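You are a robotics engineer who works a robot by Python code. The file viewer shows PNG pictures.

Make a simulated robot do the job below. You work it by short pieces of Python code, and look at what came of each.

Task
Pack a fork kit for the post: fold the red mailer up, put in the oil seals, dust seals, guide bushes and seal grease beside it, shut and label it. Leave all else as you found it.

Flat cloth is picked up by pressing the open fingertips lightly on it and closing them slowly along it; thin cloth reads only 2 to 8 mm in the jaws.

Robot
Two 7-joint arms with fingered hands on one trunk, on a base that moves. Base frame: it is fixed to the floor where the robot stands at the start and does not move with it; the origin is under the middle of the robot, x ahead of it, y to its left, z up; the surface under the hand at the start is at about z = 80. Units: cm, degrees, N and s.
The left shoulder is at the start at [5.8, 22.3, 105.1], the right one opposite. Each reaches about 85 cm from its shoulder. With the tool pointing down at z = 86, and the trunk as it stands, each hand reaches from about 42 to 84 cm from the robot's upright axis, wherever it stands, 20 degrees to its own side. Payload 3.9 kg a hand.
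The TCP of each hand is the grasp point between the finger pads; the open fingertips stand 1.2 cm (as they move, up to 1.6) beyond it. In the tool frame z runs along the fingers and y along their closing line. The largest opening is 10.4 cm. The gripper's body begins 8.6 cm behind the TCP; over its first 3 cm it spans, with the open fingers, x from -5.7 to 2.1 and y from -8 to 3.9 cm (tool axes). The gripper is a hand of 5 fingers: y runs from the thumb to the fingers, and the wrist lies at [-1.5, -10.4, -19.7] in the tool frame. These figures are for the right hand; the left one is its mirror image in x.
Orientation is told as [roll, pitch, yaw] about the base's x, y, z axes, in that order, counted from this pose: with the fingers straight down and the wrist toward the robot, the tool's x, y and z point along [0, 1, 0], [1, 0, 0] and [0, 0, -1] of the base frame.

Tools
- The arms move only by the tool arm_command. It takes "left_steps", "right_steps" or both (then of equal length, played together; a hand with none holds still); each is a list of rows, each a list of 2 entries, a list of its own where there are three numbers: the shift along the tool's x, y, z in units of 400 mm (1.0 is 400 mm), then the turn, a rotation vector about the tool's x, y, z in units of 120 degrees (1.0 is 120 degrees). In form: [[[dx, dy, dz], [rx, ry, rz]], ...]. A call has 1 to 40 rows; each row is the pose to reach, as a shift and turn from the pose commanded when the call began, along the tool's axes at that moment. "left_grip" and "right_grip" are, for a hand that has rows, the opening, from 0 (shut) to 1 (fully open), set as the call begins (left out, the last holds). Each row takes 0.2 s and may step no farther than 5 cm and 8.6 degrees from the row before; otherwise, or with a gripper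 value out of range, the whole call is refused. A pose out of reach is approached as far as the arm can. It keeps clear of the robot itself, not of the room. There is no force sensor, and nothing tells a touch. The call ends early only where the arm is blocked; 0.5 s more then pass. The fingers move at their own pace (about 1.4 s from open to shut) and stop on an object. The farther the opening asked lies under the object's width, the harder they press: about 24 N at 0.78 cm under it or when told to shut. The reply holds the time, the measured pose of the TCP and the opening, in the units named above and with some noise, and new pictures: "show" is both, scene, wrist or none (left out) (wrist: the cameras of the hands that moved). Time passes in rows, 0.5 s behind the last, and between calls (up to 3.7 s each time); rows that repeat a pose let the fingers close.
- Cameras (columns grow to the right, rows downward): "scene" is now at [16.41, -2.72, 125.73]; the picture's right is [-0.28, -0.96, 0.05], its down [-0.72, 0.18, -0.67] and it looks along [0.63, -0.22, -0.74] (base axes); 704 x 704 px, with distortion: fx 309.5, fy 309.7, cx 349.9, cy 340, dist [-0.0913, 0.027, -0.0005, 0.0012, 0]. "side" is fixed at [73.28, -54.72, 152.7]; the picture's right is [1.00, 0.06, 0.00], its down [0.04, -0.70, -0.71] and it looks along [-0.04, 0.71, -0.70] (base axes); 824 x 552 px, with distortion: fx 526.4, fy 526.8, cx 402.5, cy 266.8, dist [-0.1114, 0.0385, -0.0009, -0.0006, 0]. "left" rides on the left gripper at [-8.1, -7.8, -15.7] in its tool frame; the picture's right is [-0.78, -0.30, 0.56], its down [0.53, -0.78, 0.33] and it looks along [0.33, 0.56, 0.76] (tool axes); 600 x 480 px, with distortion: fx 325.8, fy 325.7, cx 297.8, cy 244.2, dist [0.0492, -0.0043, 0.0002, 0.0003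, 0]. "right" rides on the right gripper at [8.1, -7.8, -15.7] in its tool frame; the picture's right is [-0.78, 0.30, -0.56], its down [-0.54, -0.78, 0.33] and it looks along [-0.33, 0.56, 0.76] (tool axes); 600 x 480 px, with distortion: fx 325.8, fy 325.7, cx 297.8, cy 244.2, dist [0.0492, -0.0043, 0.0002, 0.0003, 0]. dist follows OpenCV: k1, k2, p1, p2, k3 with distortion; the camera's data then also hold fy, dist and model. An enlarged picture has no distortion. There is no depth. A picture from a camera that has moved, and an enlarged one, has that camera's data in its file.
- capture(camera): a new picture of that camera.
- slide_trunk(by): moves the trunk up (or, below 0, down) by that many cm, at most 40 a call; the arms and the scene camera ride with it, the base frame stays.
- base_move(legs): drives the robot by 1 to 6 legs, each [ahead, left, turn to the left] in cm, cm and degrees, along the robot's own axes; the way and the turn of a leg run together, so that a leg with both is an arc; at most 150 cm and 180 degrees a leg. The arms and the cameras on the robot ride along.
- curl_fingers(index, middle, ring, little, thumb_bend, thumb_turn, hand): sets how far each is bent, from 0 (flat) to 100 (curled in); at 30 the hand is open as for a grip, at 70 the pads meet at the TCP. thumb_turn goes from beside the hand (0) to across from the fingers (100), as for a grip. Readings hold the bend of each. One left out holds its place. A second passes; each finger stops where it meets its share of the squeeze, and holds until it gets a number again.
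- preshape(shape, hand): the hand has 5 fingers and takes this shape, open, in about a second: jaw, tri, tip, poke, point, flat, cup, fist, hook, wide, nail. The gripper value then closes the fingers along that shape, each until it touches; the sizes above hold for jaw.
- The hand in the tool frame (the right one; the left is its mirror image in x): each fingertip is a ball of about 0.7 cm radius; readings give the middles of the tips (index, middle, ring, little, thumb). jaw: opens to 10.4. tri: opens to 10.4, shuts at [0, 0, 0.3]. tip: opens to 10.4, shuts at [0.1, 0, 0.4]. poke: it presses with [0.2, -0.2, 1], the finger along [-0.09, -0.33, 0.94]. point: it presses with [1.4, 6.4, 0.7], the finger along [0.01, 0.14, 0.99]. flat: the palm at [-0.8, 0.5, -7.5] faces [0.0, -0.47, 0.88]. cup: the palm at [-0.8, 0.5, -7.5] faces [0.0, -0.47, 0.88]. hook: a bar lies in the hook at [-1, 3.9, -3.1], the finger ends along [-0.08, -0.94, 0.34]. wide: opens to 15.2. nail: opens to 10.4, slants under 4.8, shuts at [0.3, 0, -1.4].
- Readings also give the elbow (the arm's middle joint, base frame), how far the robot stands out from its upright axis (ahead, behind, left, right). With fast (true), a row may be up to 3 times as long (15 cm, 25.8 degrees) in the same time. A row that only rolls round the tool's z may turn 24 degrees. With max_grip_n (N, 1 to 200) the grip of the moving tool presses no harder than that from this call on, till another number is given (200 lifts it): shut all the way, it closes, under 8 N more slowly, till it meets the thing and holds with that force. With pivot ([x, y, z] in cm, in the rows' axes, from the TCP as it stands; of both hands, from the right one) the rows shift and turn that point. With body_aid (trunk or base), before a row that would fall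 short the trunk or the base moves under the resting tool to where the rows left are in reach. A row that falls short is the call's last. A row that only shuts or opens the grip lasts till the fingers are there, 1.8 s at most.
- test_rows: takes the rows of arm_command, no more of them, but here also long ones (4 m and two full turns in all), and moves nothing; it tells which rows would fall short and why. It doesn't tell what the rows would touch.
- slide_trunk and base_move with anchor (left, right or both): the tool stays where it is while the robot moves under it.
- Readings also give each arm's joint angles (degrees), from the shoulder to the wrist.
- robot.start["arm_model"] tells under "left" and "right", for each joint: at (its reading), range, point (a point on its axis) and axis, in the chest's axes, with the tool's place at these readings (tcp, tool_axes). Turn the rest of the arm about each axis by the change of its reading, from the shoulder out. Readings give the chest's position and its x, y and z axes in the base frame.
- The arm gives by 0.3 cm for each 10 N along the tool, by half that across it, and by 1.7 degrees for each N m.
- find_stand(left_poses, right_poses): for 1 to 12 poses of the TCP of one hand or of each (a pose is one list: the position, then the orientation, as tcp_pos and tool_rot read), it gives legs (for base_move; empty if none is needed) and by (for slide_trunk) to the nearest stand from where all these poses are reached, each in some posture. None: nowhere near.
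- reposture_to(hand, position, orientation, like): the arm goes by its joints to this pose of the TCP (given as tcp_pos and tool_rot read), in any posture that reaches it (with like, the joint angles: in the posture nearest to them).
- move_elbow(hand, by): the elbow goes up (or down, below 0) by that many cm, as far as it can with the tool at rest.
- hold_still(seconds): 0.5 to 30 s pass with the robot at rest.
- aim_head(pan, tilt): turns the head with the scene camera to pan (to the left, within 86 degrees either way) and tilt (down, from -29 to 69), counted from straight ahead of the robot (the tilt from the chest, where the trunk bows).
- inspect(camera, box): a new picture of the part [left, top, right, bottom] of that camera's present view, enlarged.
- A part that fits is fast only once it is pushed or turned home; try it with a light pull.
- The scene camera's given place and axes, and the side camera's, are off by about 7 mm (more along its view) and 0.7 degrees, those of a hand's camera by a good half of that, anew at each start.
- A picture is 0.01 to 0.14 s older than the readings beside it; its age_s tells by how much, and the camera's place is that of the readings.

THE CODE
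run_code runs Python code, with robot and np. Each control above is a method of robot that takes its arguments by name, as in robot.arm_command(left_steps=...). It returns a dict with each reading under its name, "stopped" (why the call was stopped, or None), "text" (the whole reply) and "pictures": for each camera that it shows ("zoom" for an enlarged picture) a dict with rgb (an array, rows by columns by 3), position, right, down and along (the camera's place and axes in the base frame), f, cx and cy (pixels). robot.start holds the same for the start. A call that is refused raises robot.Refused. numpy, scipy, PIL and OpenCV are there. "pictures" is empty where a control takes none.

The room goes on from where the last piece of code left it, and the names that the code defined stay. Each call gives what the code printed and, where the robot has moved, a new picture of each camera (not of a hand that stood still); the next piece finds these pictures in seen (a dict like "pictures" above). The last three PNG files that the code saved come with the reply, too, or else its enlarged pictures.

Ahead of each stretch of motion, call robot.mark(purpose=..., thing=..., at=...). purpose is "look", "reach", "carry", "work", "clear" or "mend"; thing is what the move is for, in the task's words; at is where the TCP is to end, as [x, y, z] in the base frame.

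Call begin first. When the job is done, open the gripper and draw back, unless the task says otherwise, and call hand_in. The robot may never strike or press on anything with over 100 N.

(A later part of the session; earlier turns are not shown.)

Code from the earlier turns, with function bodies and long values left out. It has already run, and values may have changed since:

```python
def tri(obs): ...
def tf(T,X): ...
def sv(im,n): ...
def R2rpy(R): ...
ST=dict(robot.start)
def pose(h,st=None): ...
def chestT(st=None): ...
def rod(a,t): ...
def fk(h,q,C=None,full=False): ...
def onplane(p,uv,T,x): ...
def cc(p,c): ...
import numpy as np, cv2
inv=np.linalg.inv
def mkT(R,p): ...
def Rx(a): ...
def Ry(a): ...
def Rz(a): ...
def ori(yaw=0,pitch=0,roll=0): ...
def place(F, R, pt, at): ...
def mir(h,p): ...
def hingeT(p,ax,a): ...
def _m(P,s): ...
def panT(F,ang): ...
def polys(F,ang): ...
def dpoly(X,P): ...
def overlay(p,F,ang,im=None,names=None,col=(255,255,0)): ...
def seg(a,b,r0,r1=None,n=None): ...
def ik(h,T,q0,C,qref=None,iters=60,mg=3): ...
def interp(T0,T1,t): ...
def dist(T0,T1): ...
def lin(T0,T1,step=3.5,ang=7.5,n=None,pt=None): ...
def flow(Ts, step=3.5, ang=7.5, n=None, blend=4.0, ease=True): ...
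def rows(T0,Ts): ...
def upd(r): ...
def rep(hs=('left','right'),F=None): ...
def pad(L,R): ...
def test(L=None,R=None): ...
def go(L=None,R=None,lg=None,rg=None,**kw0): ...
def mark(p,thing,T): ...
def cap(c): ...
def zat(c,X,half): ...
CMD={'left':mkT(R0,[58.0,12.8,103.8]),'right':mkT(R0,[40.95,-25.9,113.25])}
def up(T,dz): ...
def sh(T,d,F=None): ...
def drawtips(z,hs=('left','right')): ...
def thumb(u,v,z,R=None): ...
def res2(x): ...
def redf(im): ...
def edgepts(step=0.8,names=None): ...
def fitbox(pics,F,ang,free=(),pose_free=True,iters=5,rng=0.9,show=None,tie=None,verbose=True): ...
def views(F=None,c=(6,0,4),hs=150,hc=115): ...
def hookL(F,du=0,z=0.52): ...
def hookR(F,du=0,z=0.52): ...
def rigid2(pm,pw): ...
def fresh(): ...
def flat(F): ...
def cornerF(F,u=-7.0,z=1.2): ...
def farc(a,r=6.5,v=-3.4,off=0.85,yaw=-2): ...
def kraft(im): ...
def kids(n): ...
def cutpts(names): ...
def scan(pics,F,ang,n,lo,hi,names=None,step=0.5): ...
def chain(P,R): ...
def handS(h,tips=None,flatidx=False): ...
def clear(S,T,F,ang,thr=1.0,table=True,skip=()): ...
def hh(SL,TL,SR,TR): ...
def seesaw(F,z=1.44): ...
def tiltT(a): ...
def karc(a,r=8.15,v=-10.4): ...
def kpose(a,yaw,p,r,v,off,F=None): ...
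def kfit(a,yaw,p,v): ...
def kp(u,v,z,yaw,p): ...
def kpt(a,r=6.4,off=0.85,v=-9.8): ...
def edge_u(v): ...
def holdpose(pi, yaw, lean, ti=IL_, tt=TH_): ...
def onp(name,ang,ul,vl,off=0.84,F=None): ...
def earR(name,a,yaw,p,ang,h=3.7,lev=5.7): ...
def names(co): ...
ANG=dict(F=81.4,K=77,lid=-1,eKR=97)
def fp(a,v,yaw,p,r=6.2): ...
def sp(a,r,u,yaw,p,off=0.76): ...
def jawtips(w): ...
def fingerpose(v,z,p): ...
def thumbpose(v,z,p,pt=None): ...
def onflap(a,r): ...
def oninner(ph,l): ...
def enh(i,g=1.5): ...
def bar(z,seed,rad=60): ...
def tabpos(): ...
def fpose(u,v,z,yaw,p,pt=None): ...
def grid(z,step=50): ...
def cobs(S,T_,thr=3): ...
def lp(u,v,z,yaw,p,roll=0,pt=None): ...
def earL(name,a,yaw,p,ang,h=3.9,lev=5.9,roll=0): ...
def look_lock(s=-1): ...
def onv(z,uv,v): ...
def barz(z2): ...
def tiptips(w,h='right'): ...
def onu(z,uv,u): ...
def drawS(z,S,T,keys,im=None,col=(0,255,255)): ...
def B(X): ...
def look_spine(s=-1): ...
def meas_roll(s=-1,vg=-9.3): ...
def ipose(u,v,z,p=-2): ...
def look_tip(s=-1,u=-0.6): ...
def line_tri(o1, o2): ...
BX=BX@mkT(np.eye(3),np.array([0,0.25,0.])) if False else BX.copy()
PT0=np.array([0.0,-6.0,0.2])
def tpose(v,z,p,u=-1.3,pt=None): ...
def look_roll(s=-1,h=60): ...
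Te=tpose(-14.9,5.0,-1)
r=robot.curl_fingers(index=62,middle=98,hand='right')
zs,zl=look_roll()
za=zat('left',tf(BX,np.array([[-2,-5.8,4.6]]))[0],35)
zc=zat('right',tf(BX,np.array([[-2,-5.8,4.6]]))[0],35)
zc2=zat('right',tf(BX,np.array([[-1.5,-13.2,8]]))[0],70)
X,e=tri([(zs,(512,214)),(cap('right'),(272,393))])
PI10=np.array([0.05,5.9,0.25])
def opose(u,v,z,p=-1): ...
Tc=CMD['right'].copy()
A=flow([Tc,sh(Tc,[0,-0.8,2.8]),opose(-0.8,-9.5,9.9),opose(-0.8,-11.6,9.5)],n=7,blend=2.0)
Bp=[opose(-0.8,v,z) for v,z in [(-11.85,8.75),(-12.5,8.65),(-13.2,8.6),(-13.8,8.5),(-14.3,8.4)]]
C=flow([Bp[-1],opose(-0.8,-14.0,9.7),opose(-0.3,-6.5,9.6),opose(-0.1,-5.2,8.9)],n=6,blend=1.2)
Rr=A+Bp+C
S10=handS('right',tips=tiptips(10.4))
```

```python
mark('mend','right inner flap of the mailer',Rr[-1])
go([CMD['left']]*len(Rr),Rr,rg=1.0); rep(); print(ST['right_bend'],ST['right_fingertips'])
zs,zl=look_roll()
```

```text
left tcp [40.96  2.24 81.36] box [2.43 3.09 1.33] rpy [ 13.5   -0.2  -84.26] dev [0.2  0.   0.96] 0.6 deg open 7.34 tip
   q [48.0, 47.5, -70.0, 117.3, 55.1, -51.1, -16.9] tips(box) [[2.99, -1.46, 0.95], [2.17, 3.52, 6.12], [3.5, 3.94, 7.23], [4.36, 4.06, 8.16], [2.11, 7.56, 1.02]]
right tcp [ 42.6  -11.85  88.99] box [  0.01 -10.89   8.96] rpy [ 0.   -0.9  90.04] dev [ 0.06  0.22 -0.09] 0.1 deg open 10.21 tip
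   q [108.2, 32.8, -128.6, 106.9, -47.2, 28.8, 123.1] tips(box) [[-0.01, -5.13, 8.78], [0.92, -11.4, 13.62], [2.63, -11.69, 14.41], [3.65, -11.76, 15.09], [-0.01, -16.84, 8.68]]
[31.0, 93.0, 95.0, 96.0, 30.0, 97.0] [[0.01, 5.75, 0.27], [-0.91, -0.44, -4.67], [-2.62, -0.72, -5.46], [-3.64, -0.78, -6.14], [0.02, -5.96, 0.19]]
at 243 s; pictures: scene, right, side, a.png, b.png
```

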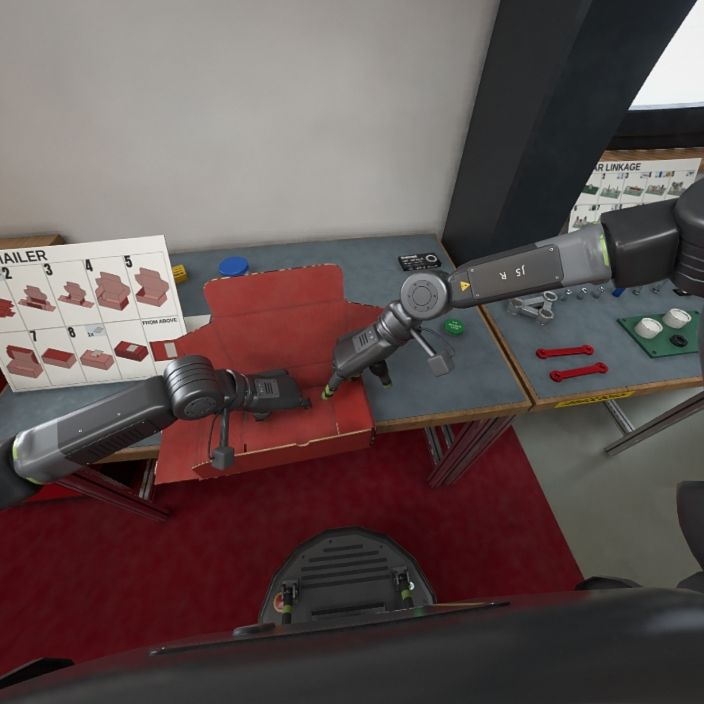

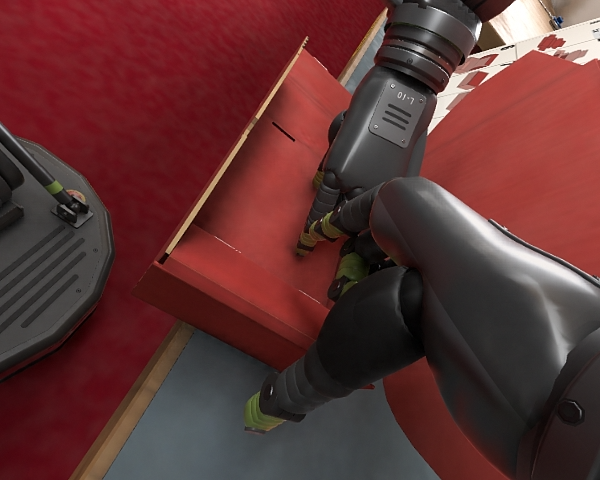

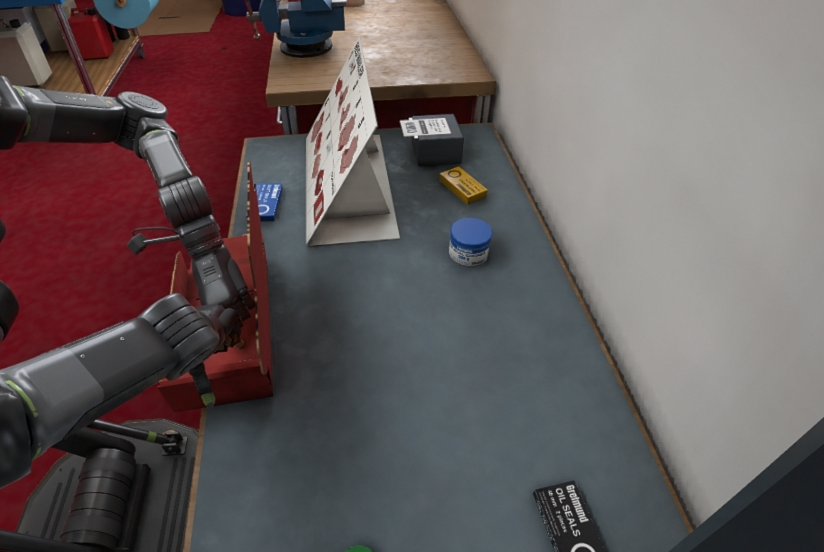

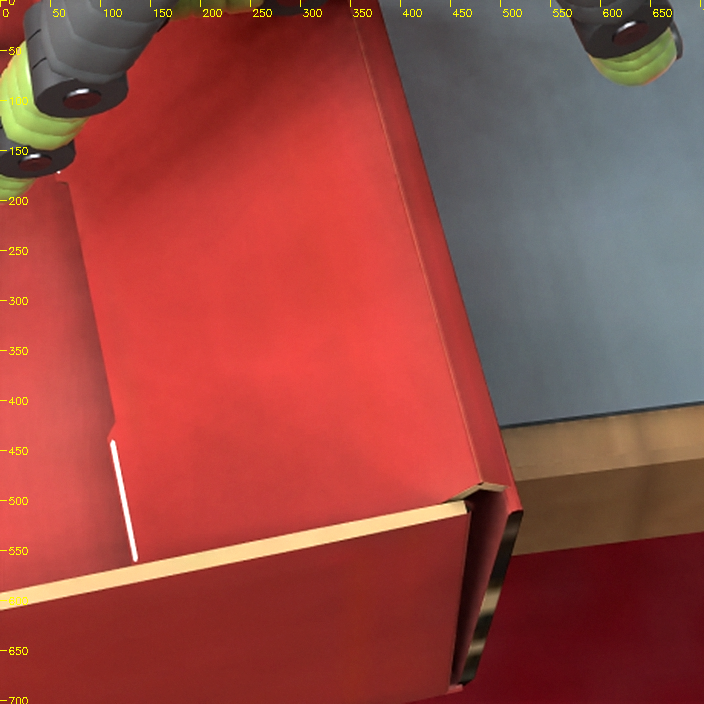

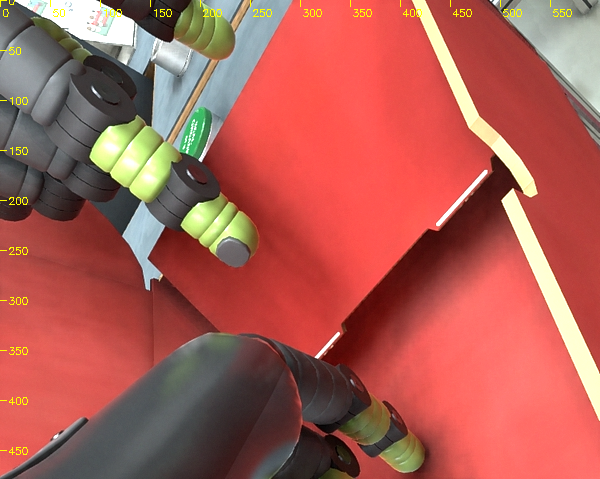

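```python
A=flow([CMD['right'],ipose(-0.6,-9.3,9.0),ipose(-0.8,-11.2,8.7)],n=4,blend=1.0)
Bp=[ipose(-0.8,v,z) for v,z in [(-11.65,8.3),(-11.95,8.35),(-12.35,8.4),(-12.8,8.4),(-13.3,8.38),(-13.9,8.3),(-14.5,8.15),(-15.0,8.0)]]
Rr=A+Bp
mark('mend','right side wall of the mailer',Rr[-1])
go([CMD['left']]*len(Rr),Rr,rg=0.6); rep(); print(ST['right_bend'],ST['right_fingertips'])
zs,zl=look_roll()
```

```text
left tcp [40.82  2.02 81.49] box [2.23 2.92 1.46] rpy [ 13.6   -0.3  -84.36] dev [ 0.01 -0.17  1.09] 0.7 deg open 7.15 tip
   q [47.9, 47.5, -70.0, 117.3, 55.2, -50.9, -17.0] tips(box) [[2.68, -1.47, 1.13], [1.96, 3.36, 6.25], [3.29, 3.78, 7.36], [4.15, 3.9, 8.29], [1.95, 7.54, 1.24]]
right tcp [ 44.17 -19.74  88.51] box [ -0.72 -18.9    8.48] rpy [ 0.2  -2.3  89.94] dev [ 0.08 -0.03  0.11] 0.4 deg open 5.43 tip
   q [106.6, 46.7, -127.9, 107.4, -46.1, 36.7, 111.6] tips(box) [[-0.75, -16.06, 8.14], [0.2, -19.53, 13.13], [1.91, -19.84, 13.9], [2.94, -19.93, 14.57], [-0.73, -22.78, 8.0]]
[53.0, 93.0, 95.0, 96.0, 45.0, 100.0] [[0.03, 2.82, 0.45], [-0.91, -0.44, -4.67], [-2.62, -0.72, -5.46], [-3.64, -0.78, -6.14], [0.0, -3.9, 0.32]]
at 246 s; pictures: scene, right, side, a.png, b.png
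```

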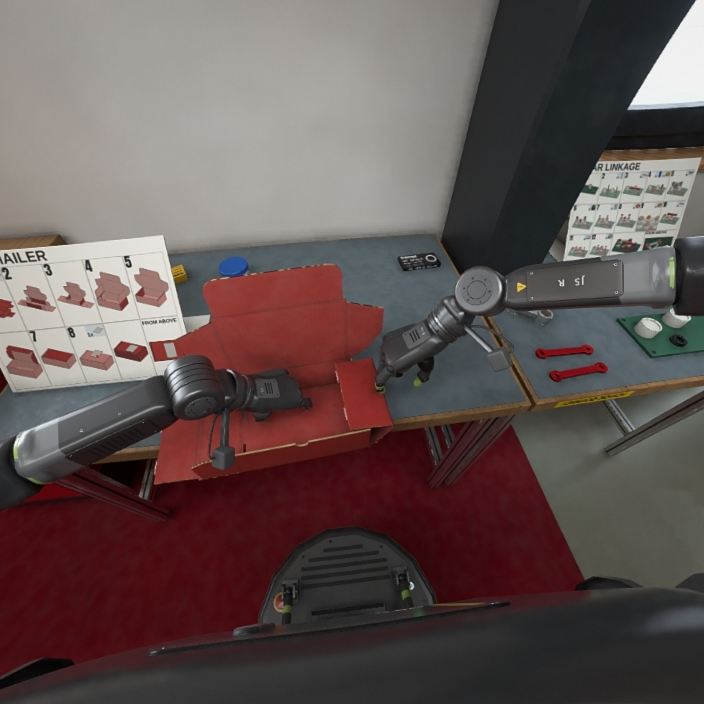

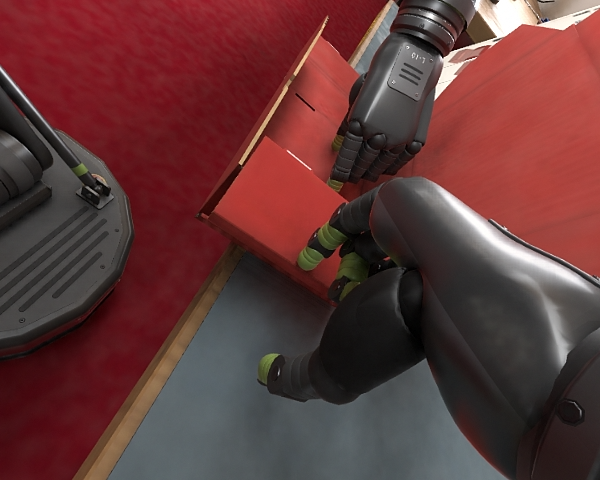

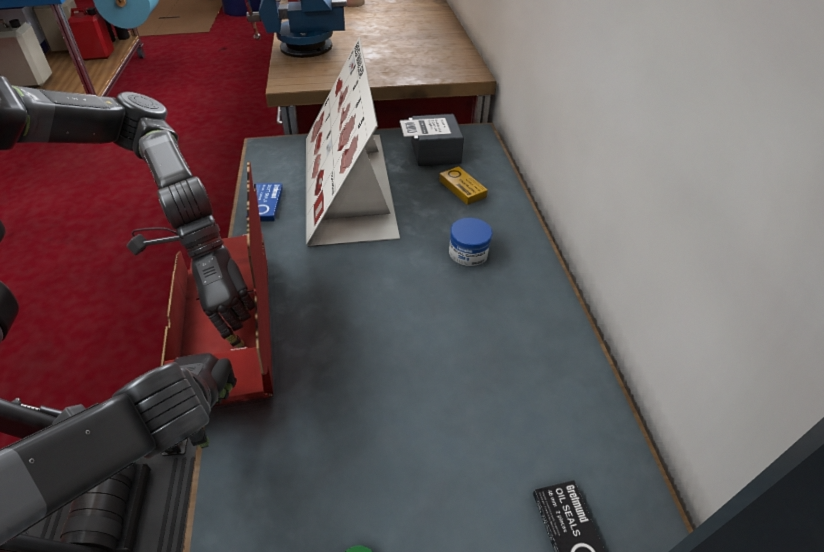

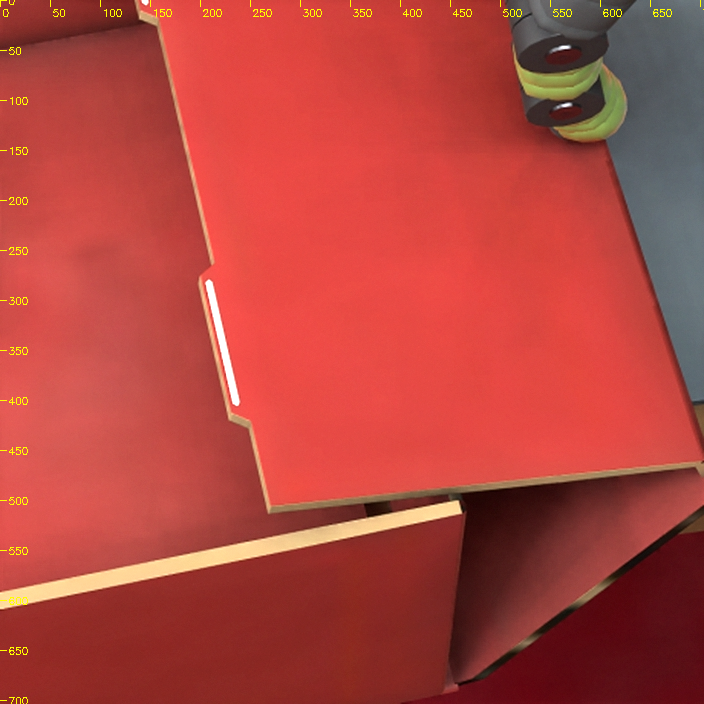

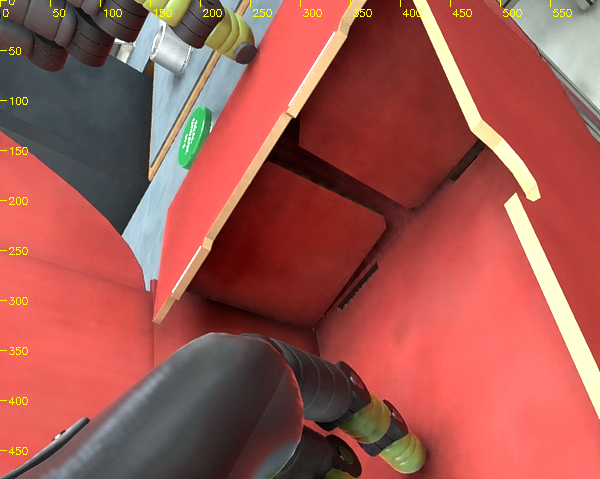

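```python
Tc=CMD['right'].copy()
K1=sh(Tc,[0,0.0,2.3]); K2=opose(0,-7.2,10.4,3); K3=opose(0,-5.9,9.3,5)
Rr=flow([Tc,K1,K2,K3],n=7,blend=1.5)
for T_ in Rr: print(B(tf(T_,np.array([PI10,PT0]))).tolist())
print([hh(handS('left'),pose('left'),S10,T_) for T_ in Rr])
mark('mend','right inner flap of the mailer',Rr[-1])
go([CMD['left']]*len(Rr),Rr,rg=1.0); rep(); print(ST['right_bend'],ST['right_fingertips'])
zs,zl=look_roll()
```

```text
[[-0.85, -12.96, 9.24], [-0.8, -24.85, 8.87]]
[[-0.76, -12.36, 10.46], [-0.71, -24.26, 10.2]]
[[-0.54, -10.88, 10.54], [-0.49, -22.78, 10.55]]
[[-0.32, -9.38, 10.48], [-0.27, -21.27, 10.76]]
[[-0.11, -7.87, 10.38], [-0.06, -19.76, 10.94]]
[[0.0, -6.46, 9.77], [0.05, -18.32, 10.68]]
[[-0.0, -5.9, 9.3], [0.05, -17.75, 10.39]]
[10.3, 9.9, 8.5, 7.0, 5.5, 4.0, 3.4]
left tcp [40.82  2.12 81.51] box [2.26 3.01 1.48] rpy [ 13.6   -0.3  -84.36] dev [ 0.03 -0.08  1.11] 0.7 deg open 7.52 tip
   q [47.7, 47.4, -70.2, 117.0, 55.1, -50.6, -17.2] tips(box) [[2.82, -1.4, 1.08], [1.99, 3.46, 6.27], [3.32, 3.87, 7.38], [4.18, 3.99, 8.31], [1.93, 7.46, 1.16]]
right tcp [ 42.85 -12.56  90.02] box [  0.04 -11.64   9.99] rpy [-0.1   4.8  90.14] dev [-0.01  0.12 -0.07] 0.3 deg open 9.21 tip
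   q [112.5, 29.7, -130.9, 107.4, -51.0, 30.8, 130.1] tips(box) [[0.07, -5.82, 9.35], [0.95, -11.68, 14.68], [2.66, -11.89, 15.5], [3.67, -11.89, 16.18], [0.11, -17.5, 10.41]]
[31.0, 93.0, 95.0, 96.0, 34.0, 97.0] [[-0.04, 5.85, 0.15], [-0.91, -0.44, -4.67], [-2.62, -0.72, -5.46], [-3.64, -0.78, -6.14], [-0.05, -5.88, 0.07]]
at 249 s; pictures: scene, right, side, a.png, b.png
```

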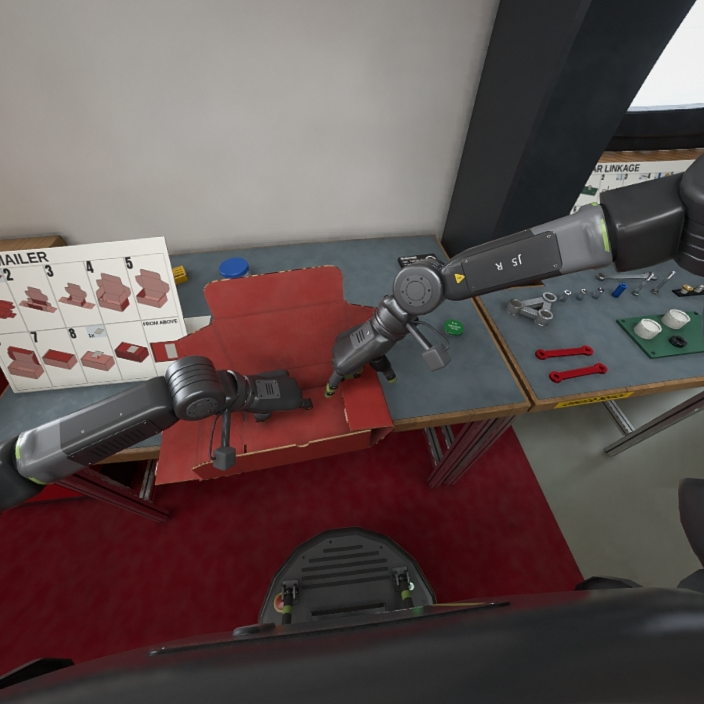

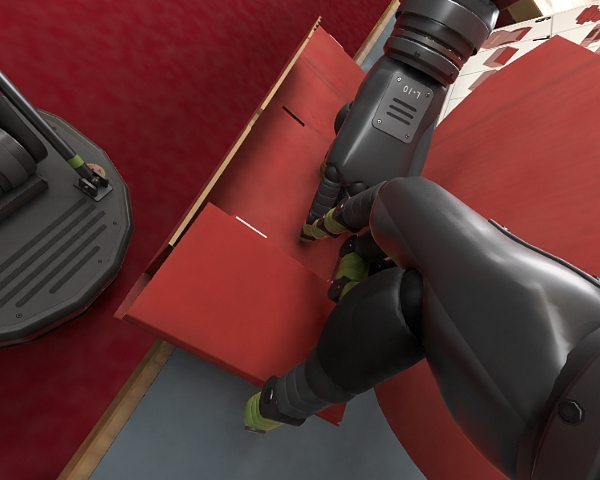

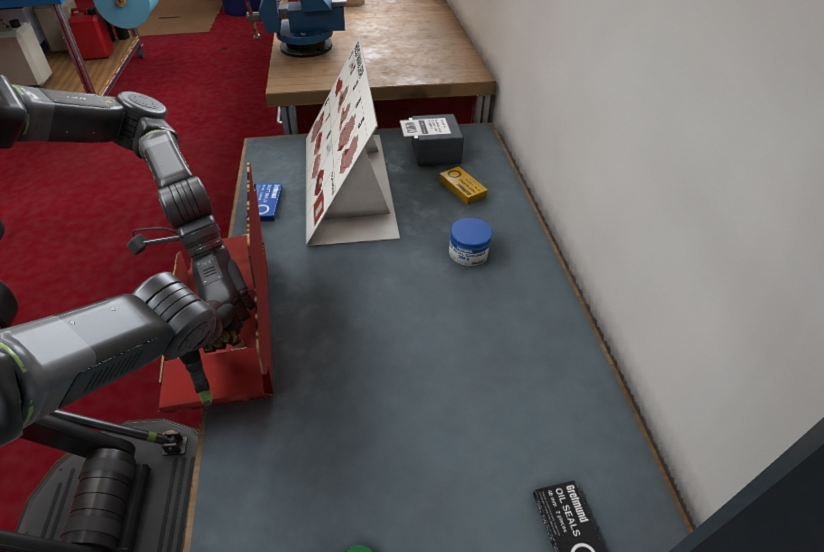

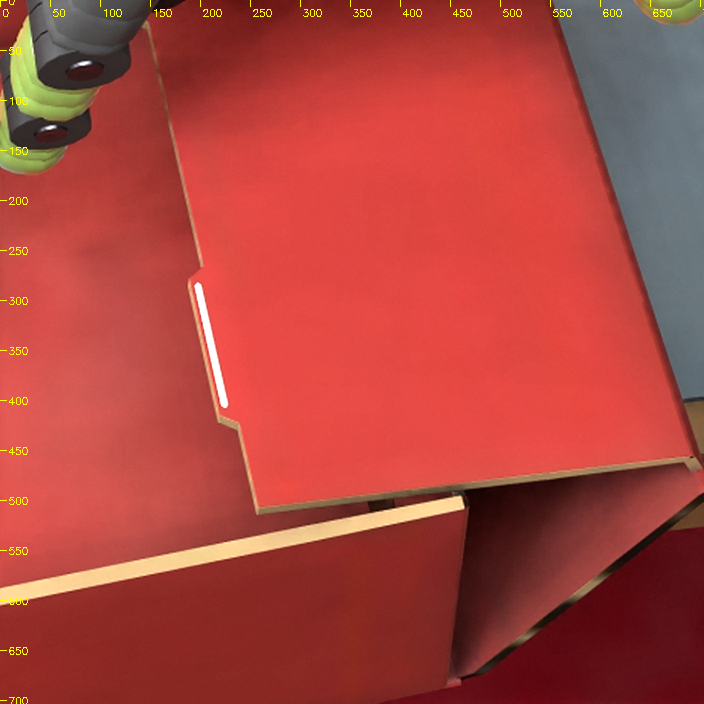

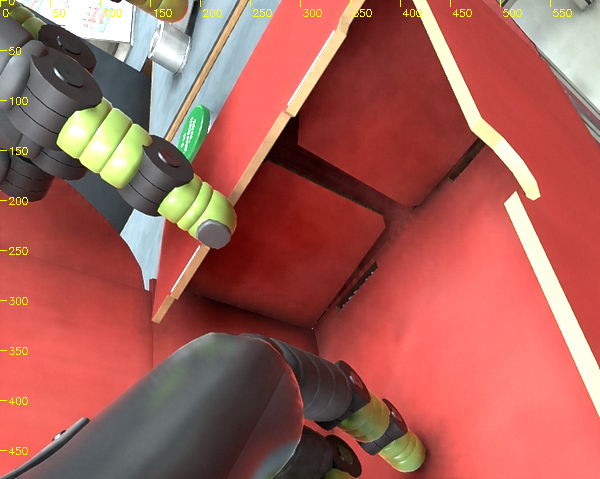

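```python
X,e=tri([(zs,(198,286)),(zl,(290,105))]); print('mark',B(X),np.round(e,2))
print('I',onu(zs,(690,458),-7.39).round(2))
for nm,uv in [('eF top',(299,147)),('eF bot',(412,208)),('eK top',(270,160)),('eK bot',(385,215))]: print(nm,onv(zl,uv,-11.63).round(2))
# sweep
def Sx(): return handS('right',tips=tiptips(10.4))
pts=[(-6.6,8.0,7),(-7.6,7.4,8),(-9.3,7.5,8),(-11.0,7.8,8),(-12.8,7.9,8),(-14.7,7.9,8),(-16.6,7.7,8),(-18.4,7.2,8),(-20.2,6.5,7),(-22,5.7,6),(-23.6,4.7,5),(-24.8,3.5,5),(-25.5,2.3,5),(-25.7,1.3,5)]
Rr=[opose(0,v,z,p) for v,z,p in pts]
t=test([CMD['left']]*len(Rr),Rr)
A0=dict(ANG); A0.update(SR=0,PR=0,IR=0)
for (v,z,p),T_ in zip(pts,Rr): print(v,z,clear(S10,T_,BX,A0,1.0),B(tf(T_,PT0[None])))
```

```text
mark [[-2.83 -8.05  8.3 ]] [0.01 0.01]
I [ -7.39 -15.64   7.52]
eF top [ -0.2  -11.63   5.93]
eF bot [ -0.44 -11.63   0.68]
eK top [  0.8  -11.63   6.54]
eK bot [  0.43 -11.63   1.45]
every row is in reach
left fingertips at the last pose, as now bent (base frame): [[42.5, -1.9, 80.1], [40.4, 2.6, 85.2], [41.5, 3.4, 86.4], [42.4, 3.8, 87.3], [39.2, 6.5, 80.2]]
right fingertips at the last pose, as now bent (base frame): [[46.8, -26.0, 81.4], [49.4, -31.3, 86.8], [51.0, -31.1, 87.7], [52.0, -30.8, 88.4], [50.2, -37.2, 82.6]]
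-6.6 8.0 {} [[  0.05 -18.41   9.5 ]]
-7.6 7.4 {} [[  0.05 -19.38   9.11]]
-9.3 7.5 {} [[  0.05 -21.08   9.21]]
-11.0 7.8 {'f0:eFR': 1.0, 'f0:eKR': 0.8} [[  0.05 -22.78   9.51]]
-12.8 7.9 {} [[  0.05 -24.58   9.61]]
-14.7 7.9 {} [[  0.05 -26.48   9.61]]
-16.6 7.7 {} [[  0.05 -28.38   9.41]]
-18.4 7.2 {} [[  0.05 -30.18   8.91]]
-20.2 6.5 {} [[  0.05 -32.01   8.  ]]
-22 5.7 {} [[  0.05 -33.83   6.99]]
-23.6 4.7 {} [[  0.05 -35.45   5.79]]
-24.8 3.5 {} [[  0.05 -36.65   4.59]]
-25.5 2.3 {} [[  0.05 -37.35   3.39]]
-25.7 1.3 {'f0:IR': 0.2, 'f0:table': 0.4} [[  0.05 -37.55   2.39]]
at 251 s; pictures: scene, side
```

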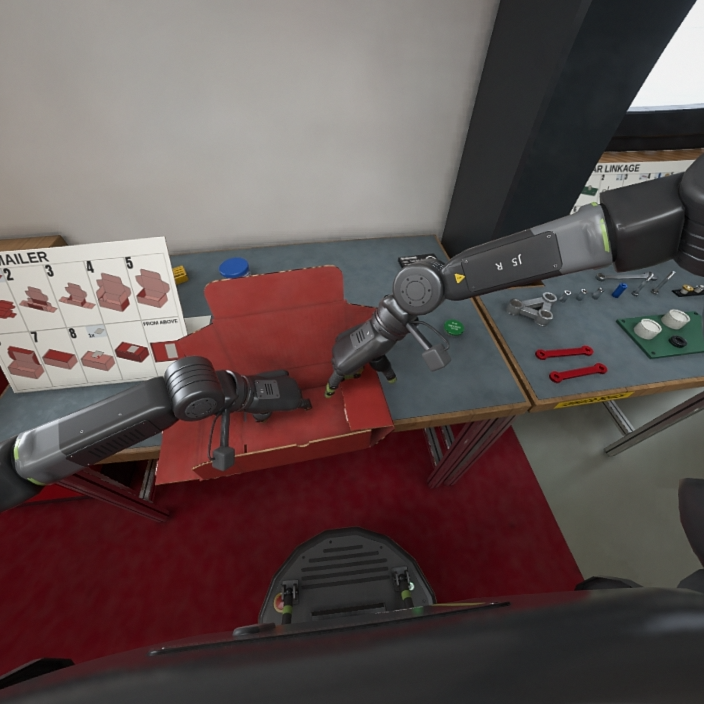

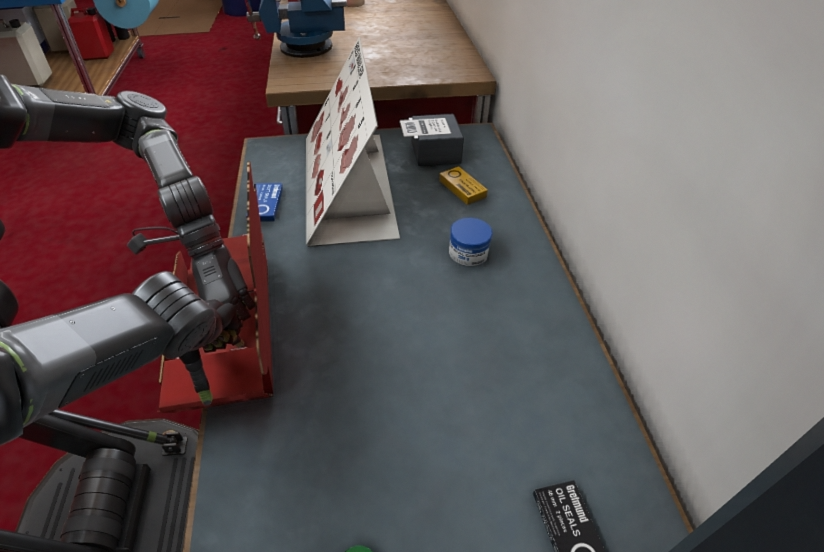

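```python
R1=Rr[:8]
mark('mend','right inner flap of the mailer',R1[-1])
go([CMD['left']]*len(R1),R1); rep(); print(ST['right_bend'],ST['right_fingertips'])
def look_side(s=-1,vc=17,zc=6,h=55):
    zs=zat('scene',tf(BX,np.array([[-3,s*vc,zc]]))[0],h); sv(grid(dict(rgb=enh(zs['rgb'],1.5))),'a')
    return zs
zs=look_side()
```

```text
left tcp [40.82  2.12 81.34] box [2.26 3.01 1.31] rpy [ 13.5    0.   -84.36] dev [ 0.03 -0.08  0.94] 0.5 deg open 7.42 tip
   q [48.1, 47.4, -70.0, 117.4, 55.1, -51.4, -16.8] tips(box) [[2.82, -1.3, 0.91], [2.0, 3.43, 6.1], [3.34, 3.84, 7.21], [4.2, 3.96, 8.14], [1.97, 7.58, 1.12]]
right tcp [ 46.45 -24.63  88.21] box [  0.08 -24.23   8.18] rpy [ 0.    7.9  90.14] dev [ 0.03 -0.03 -0.09] 0.2 deg open 9.77 tip
   q [106.9, 49.5, -125.3, 105.7, -58.9, 46.2, 119.7] tips(box) [[-0.05, -18.58, 7.06], [0.99, -24.03, 12.87], [2.7, -24.19, 13.69], [3.72, -24.15, 14.37], [0.14, -30.07, 8.92]]
[31.0, 93.0, 95.0, 96.0, 34.0, 97.0] [[0.11, 5.76, 0.33], [-0.91, -0.44, -4.67], [-2.62, -0.72, -5.46], [-3.64, -0.78, -6.14], [-0.05, -5.88, 0.07]]
at 253 s; pictures: scene, right, side, a.png
```

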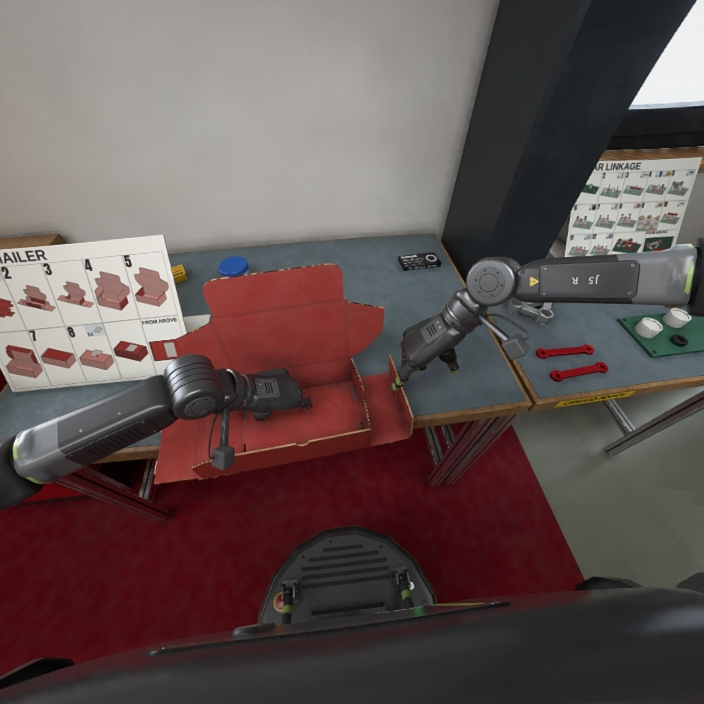

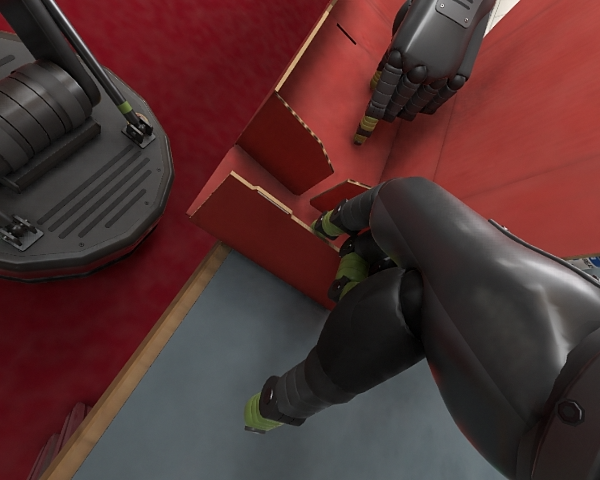

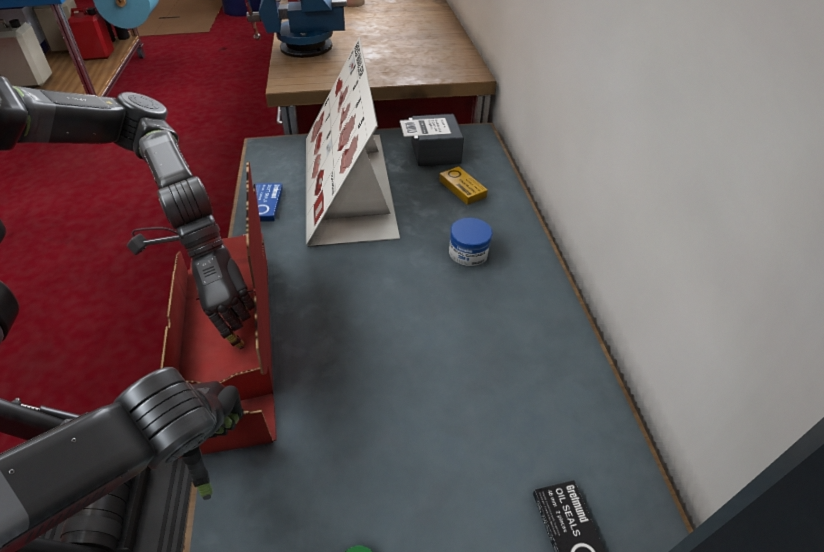

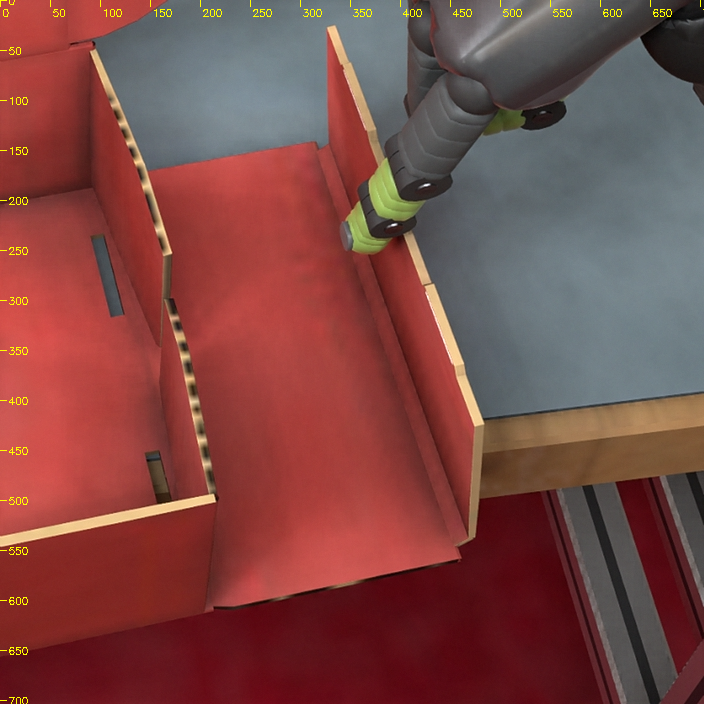

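```python
R2=Rr[8:]+[opose(0,-25.75,0.8,5)]
mark('mend','right inner flap of the mailer',R2[-1])
go([CMD['left']]*len(R2),R2); rep(); print(ST['right_bend'],ST['right_fingertips'])
zs=look_side(vc=19,zc=2)
zr=zat('right',tf(BX,np.array([[-7.4,-20.2,0.3]]))[0],40); sv(grid(dict(rgb=enh(zr['rgb'],1.8))),'b')
zs2=zat('scene',tf(BX,np.array([[-7.4,-20.2,0.3]]))[0],6); sv(grid(dict(rgb=enh(zs2['rgb'],1.6))),'c')
```

```text
left tcp [40.83  2.15 81.35] box [2.28 3.04 1.32] rpy [ 13.6   -0.1  -84.16] dev [ 0.05 -0.05  0.95] 0.6 deg open 7.41 tip
   q [48.0, 47.5, -70.0, 117.4, 55.1, -51.1, -16.8] tips(box) [[2.83, -1.46, 0.95], [2.01, 3.46, 6.11], [3.34, 3.88, 7.22], [4.2, 4.0, 8.15], [1.97, 7.6, 1.12]]
right tcp [ 48.45 -31.62  81.63] box [  0.01 -31.51   1.6 ] rpy [-0.2   4.9  90.04] dev [-0.04  0.1   0.04] 0.2 deg open 9.78 tip
   q [95.2, 56.5, -122.7, 95.1, -53.7, 47.7, 99.2] tips(box) [[-0.1, -25.79, 0.78], [0.91, -31.54, 6.29], [2.62, -31.75, 7.11], [3.63, -31.75, 7.8], [0.07, -37.37, 2.03]]
[30.0, 93.0, 95.0, 96.0, 34.0, 97.0] [[0.11, 5.76, 0.33], [-0.91, -0.44, -4.67], [-2.62, -0.72, -5.46], [-3.64, -0.78, -6.14], [-0.05, -5.88, 0.07]]
at 256 s; pictures: scene, right, side, a.png, b.png, c.png
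```

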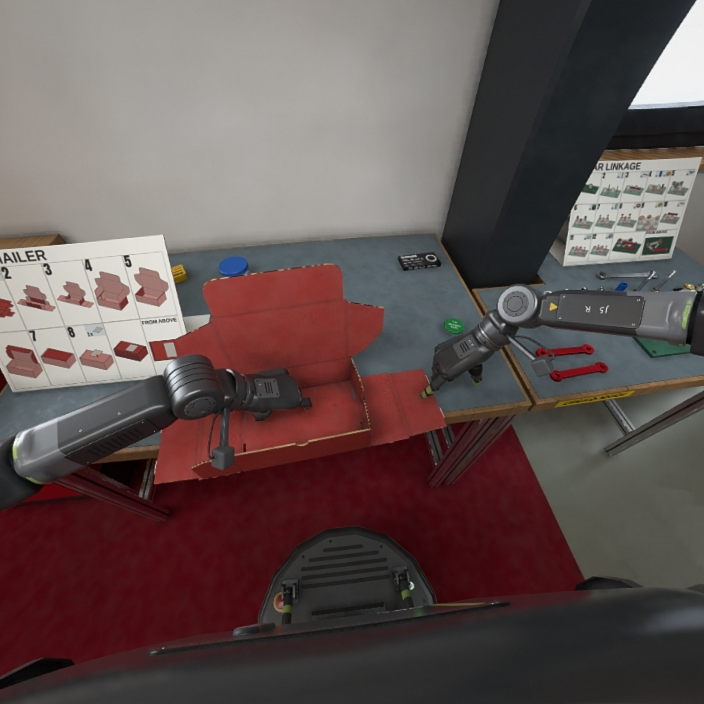

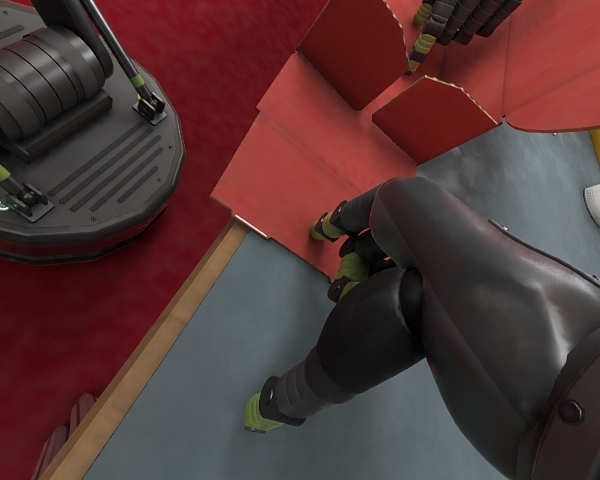

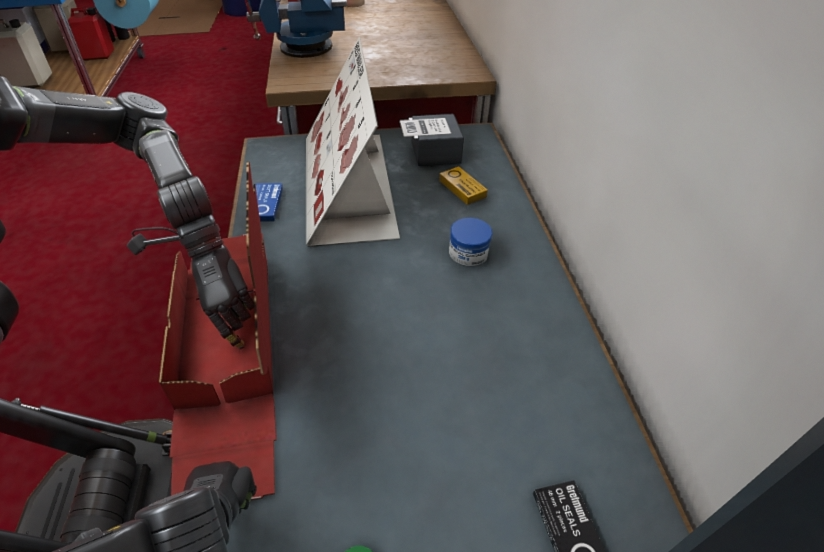

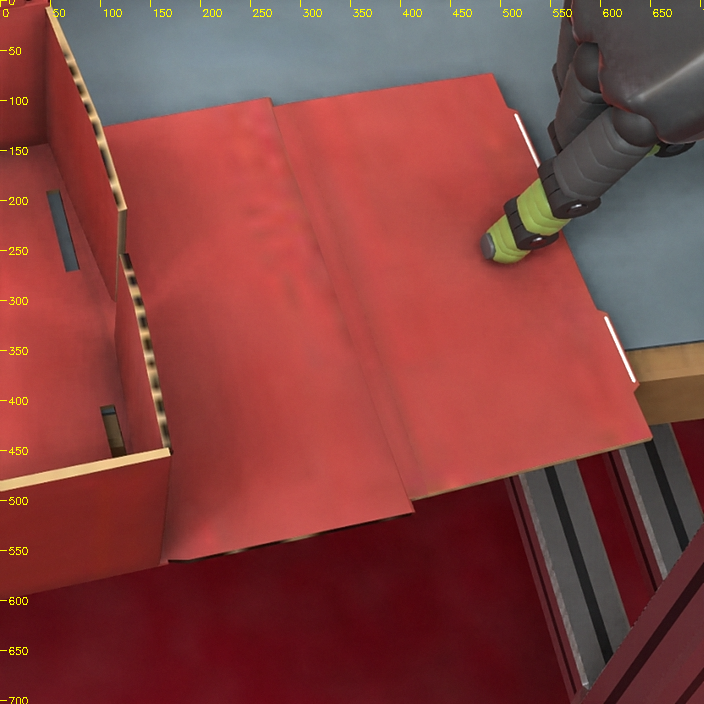

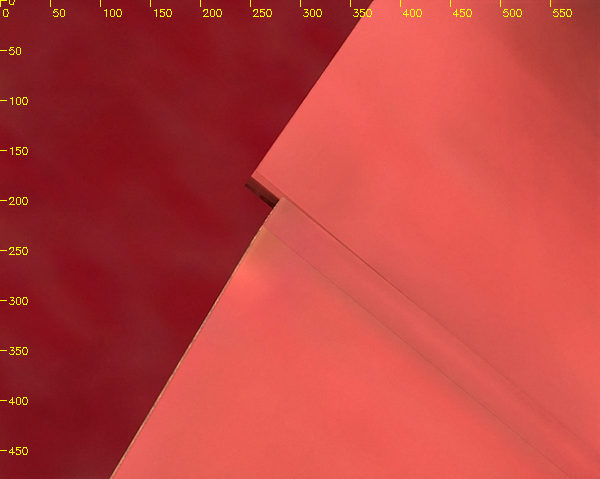

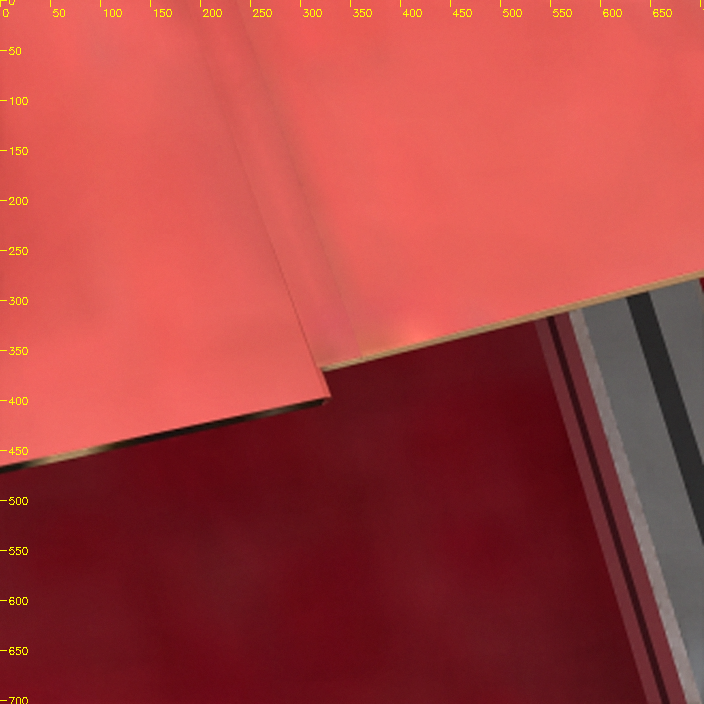

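```python
A0=dict(ANG); A0.update(SR=0,PR=0,IR=0,eKR=88,eFR=92)
pics=views(BX)
print([ (type(p), ) for p in pics][:1], len(pics))
F_,A_=fitbox(pics,BX,A0,free=('F','K','lid','eKR','eFR'),rng=0.7)
print(B(F_[:3,3]),np.degrees(np.arctan2(F_[1,0],F_[0,0])),A_)
zr=zat('right',tf(BX,np.array([[0,-11.7,4]]))[0],140); zs=zat('side',tf(BX,np.array([[0,-11.7,4]]))[0],75)
sv(overlay(zr,F_,A_,im=enh(zr['rgb'],1.8).copy()),'a'); sv(overlay(zs,F_,A_,im=enh(zs['rgb'],1.8).copy()),'b')
```

```text
[(<class 'dict'>,)] 2
fit o [39.59 -1.43 80.03] rpy [ 0.   -0.   16.25] {'F': (87.9, 46), 'K': (82.8, 19), 'lid': (4.6, 20), 'eKR': (87.2, 8), 'eFR': (92.0, 0)} med res 0.047 n 317
[[ 0.07 -0.04  0.  ]] 16.253208864346217 {'F': 87.86797247588721, 'K': 82.82435108228024, 'lid': 4.609357114695425, 'eKR': 87.18058626146188, 'eFR': 92.0, 'SR': 0.0, 'PR': 0.0, 'IR': 0.0}
at 258 s; pictures: a.png, b.png
```

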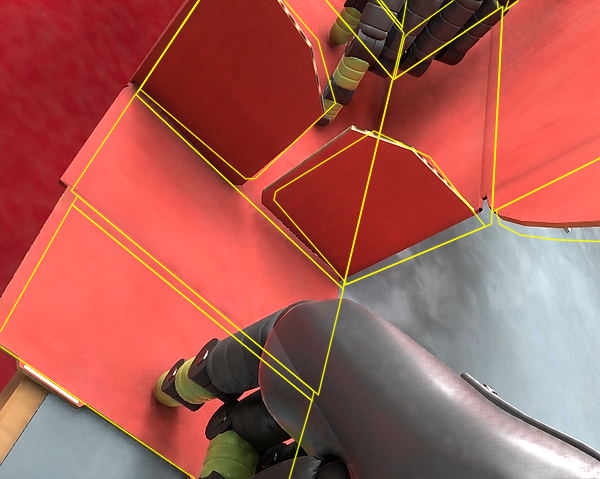

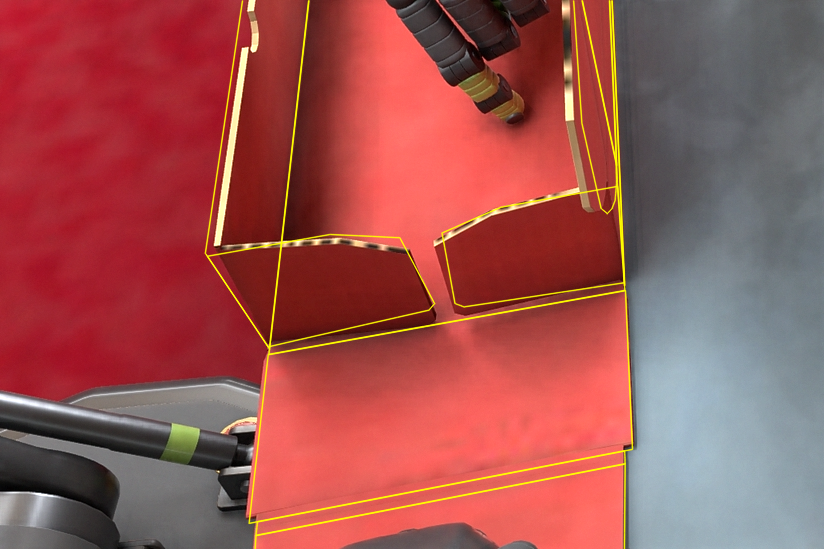

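```python
for nm,a,b in [('eK tip top',(435,242),(352,128)),('eF tip top',(410,250),(324,113)),('eK tip bot',(454,307),(262,193)),('eF tip bot',(436,315),(246,184))]:
    X,e=tri([(zs,a),(zr,b)]); print(nm,B(X),np.round(e,2))
A1=dict(A0); A1.update(F=90.5,K=87,lid=1,eKR=88,eFR=90)
F1=BX.copy(); F1[:3,3]+=BX[:3,0]*0.05
sv(overlay(zr,F1,A1,im=enh(zr['rgb'],1.8).copy()),'a'); sv(overlay(zs,F1,A1,im=enh(zs['rgb'],1.8).copy()),'b')
zc=zat('scene',tf(BX,np.array([[0,-9,5]]))[0],60); sv(overlay(zc,F1,A1,im=enh(zc['rgb'],1.5).copy()),'c')
```

```text
eK tip top [[  0.73 -11.92   6.15]] [0.11 0.11]
eF tip top [[ -0.51 -11.62   5.54]] [0.17 0.17]
eK tip bot [[  0.37 -11.76   0.76]] [0.01 0.01]
eF tip bot [[ -0.52 -11.75   0.45]] [0.07 0.07]
at 258 s; pictures: a.png, b.png, c.png
```

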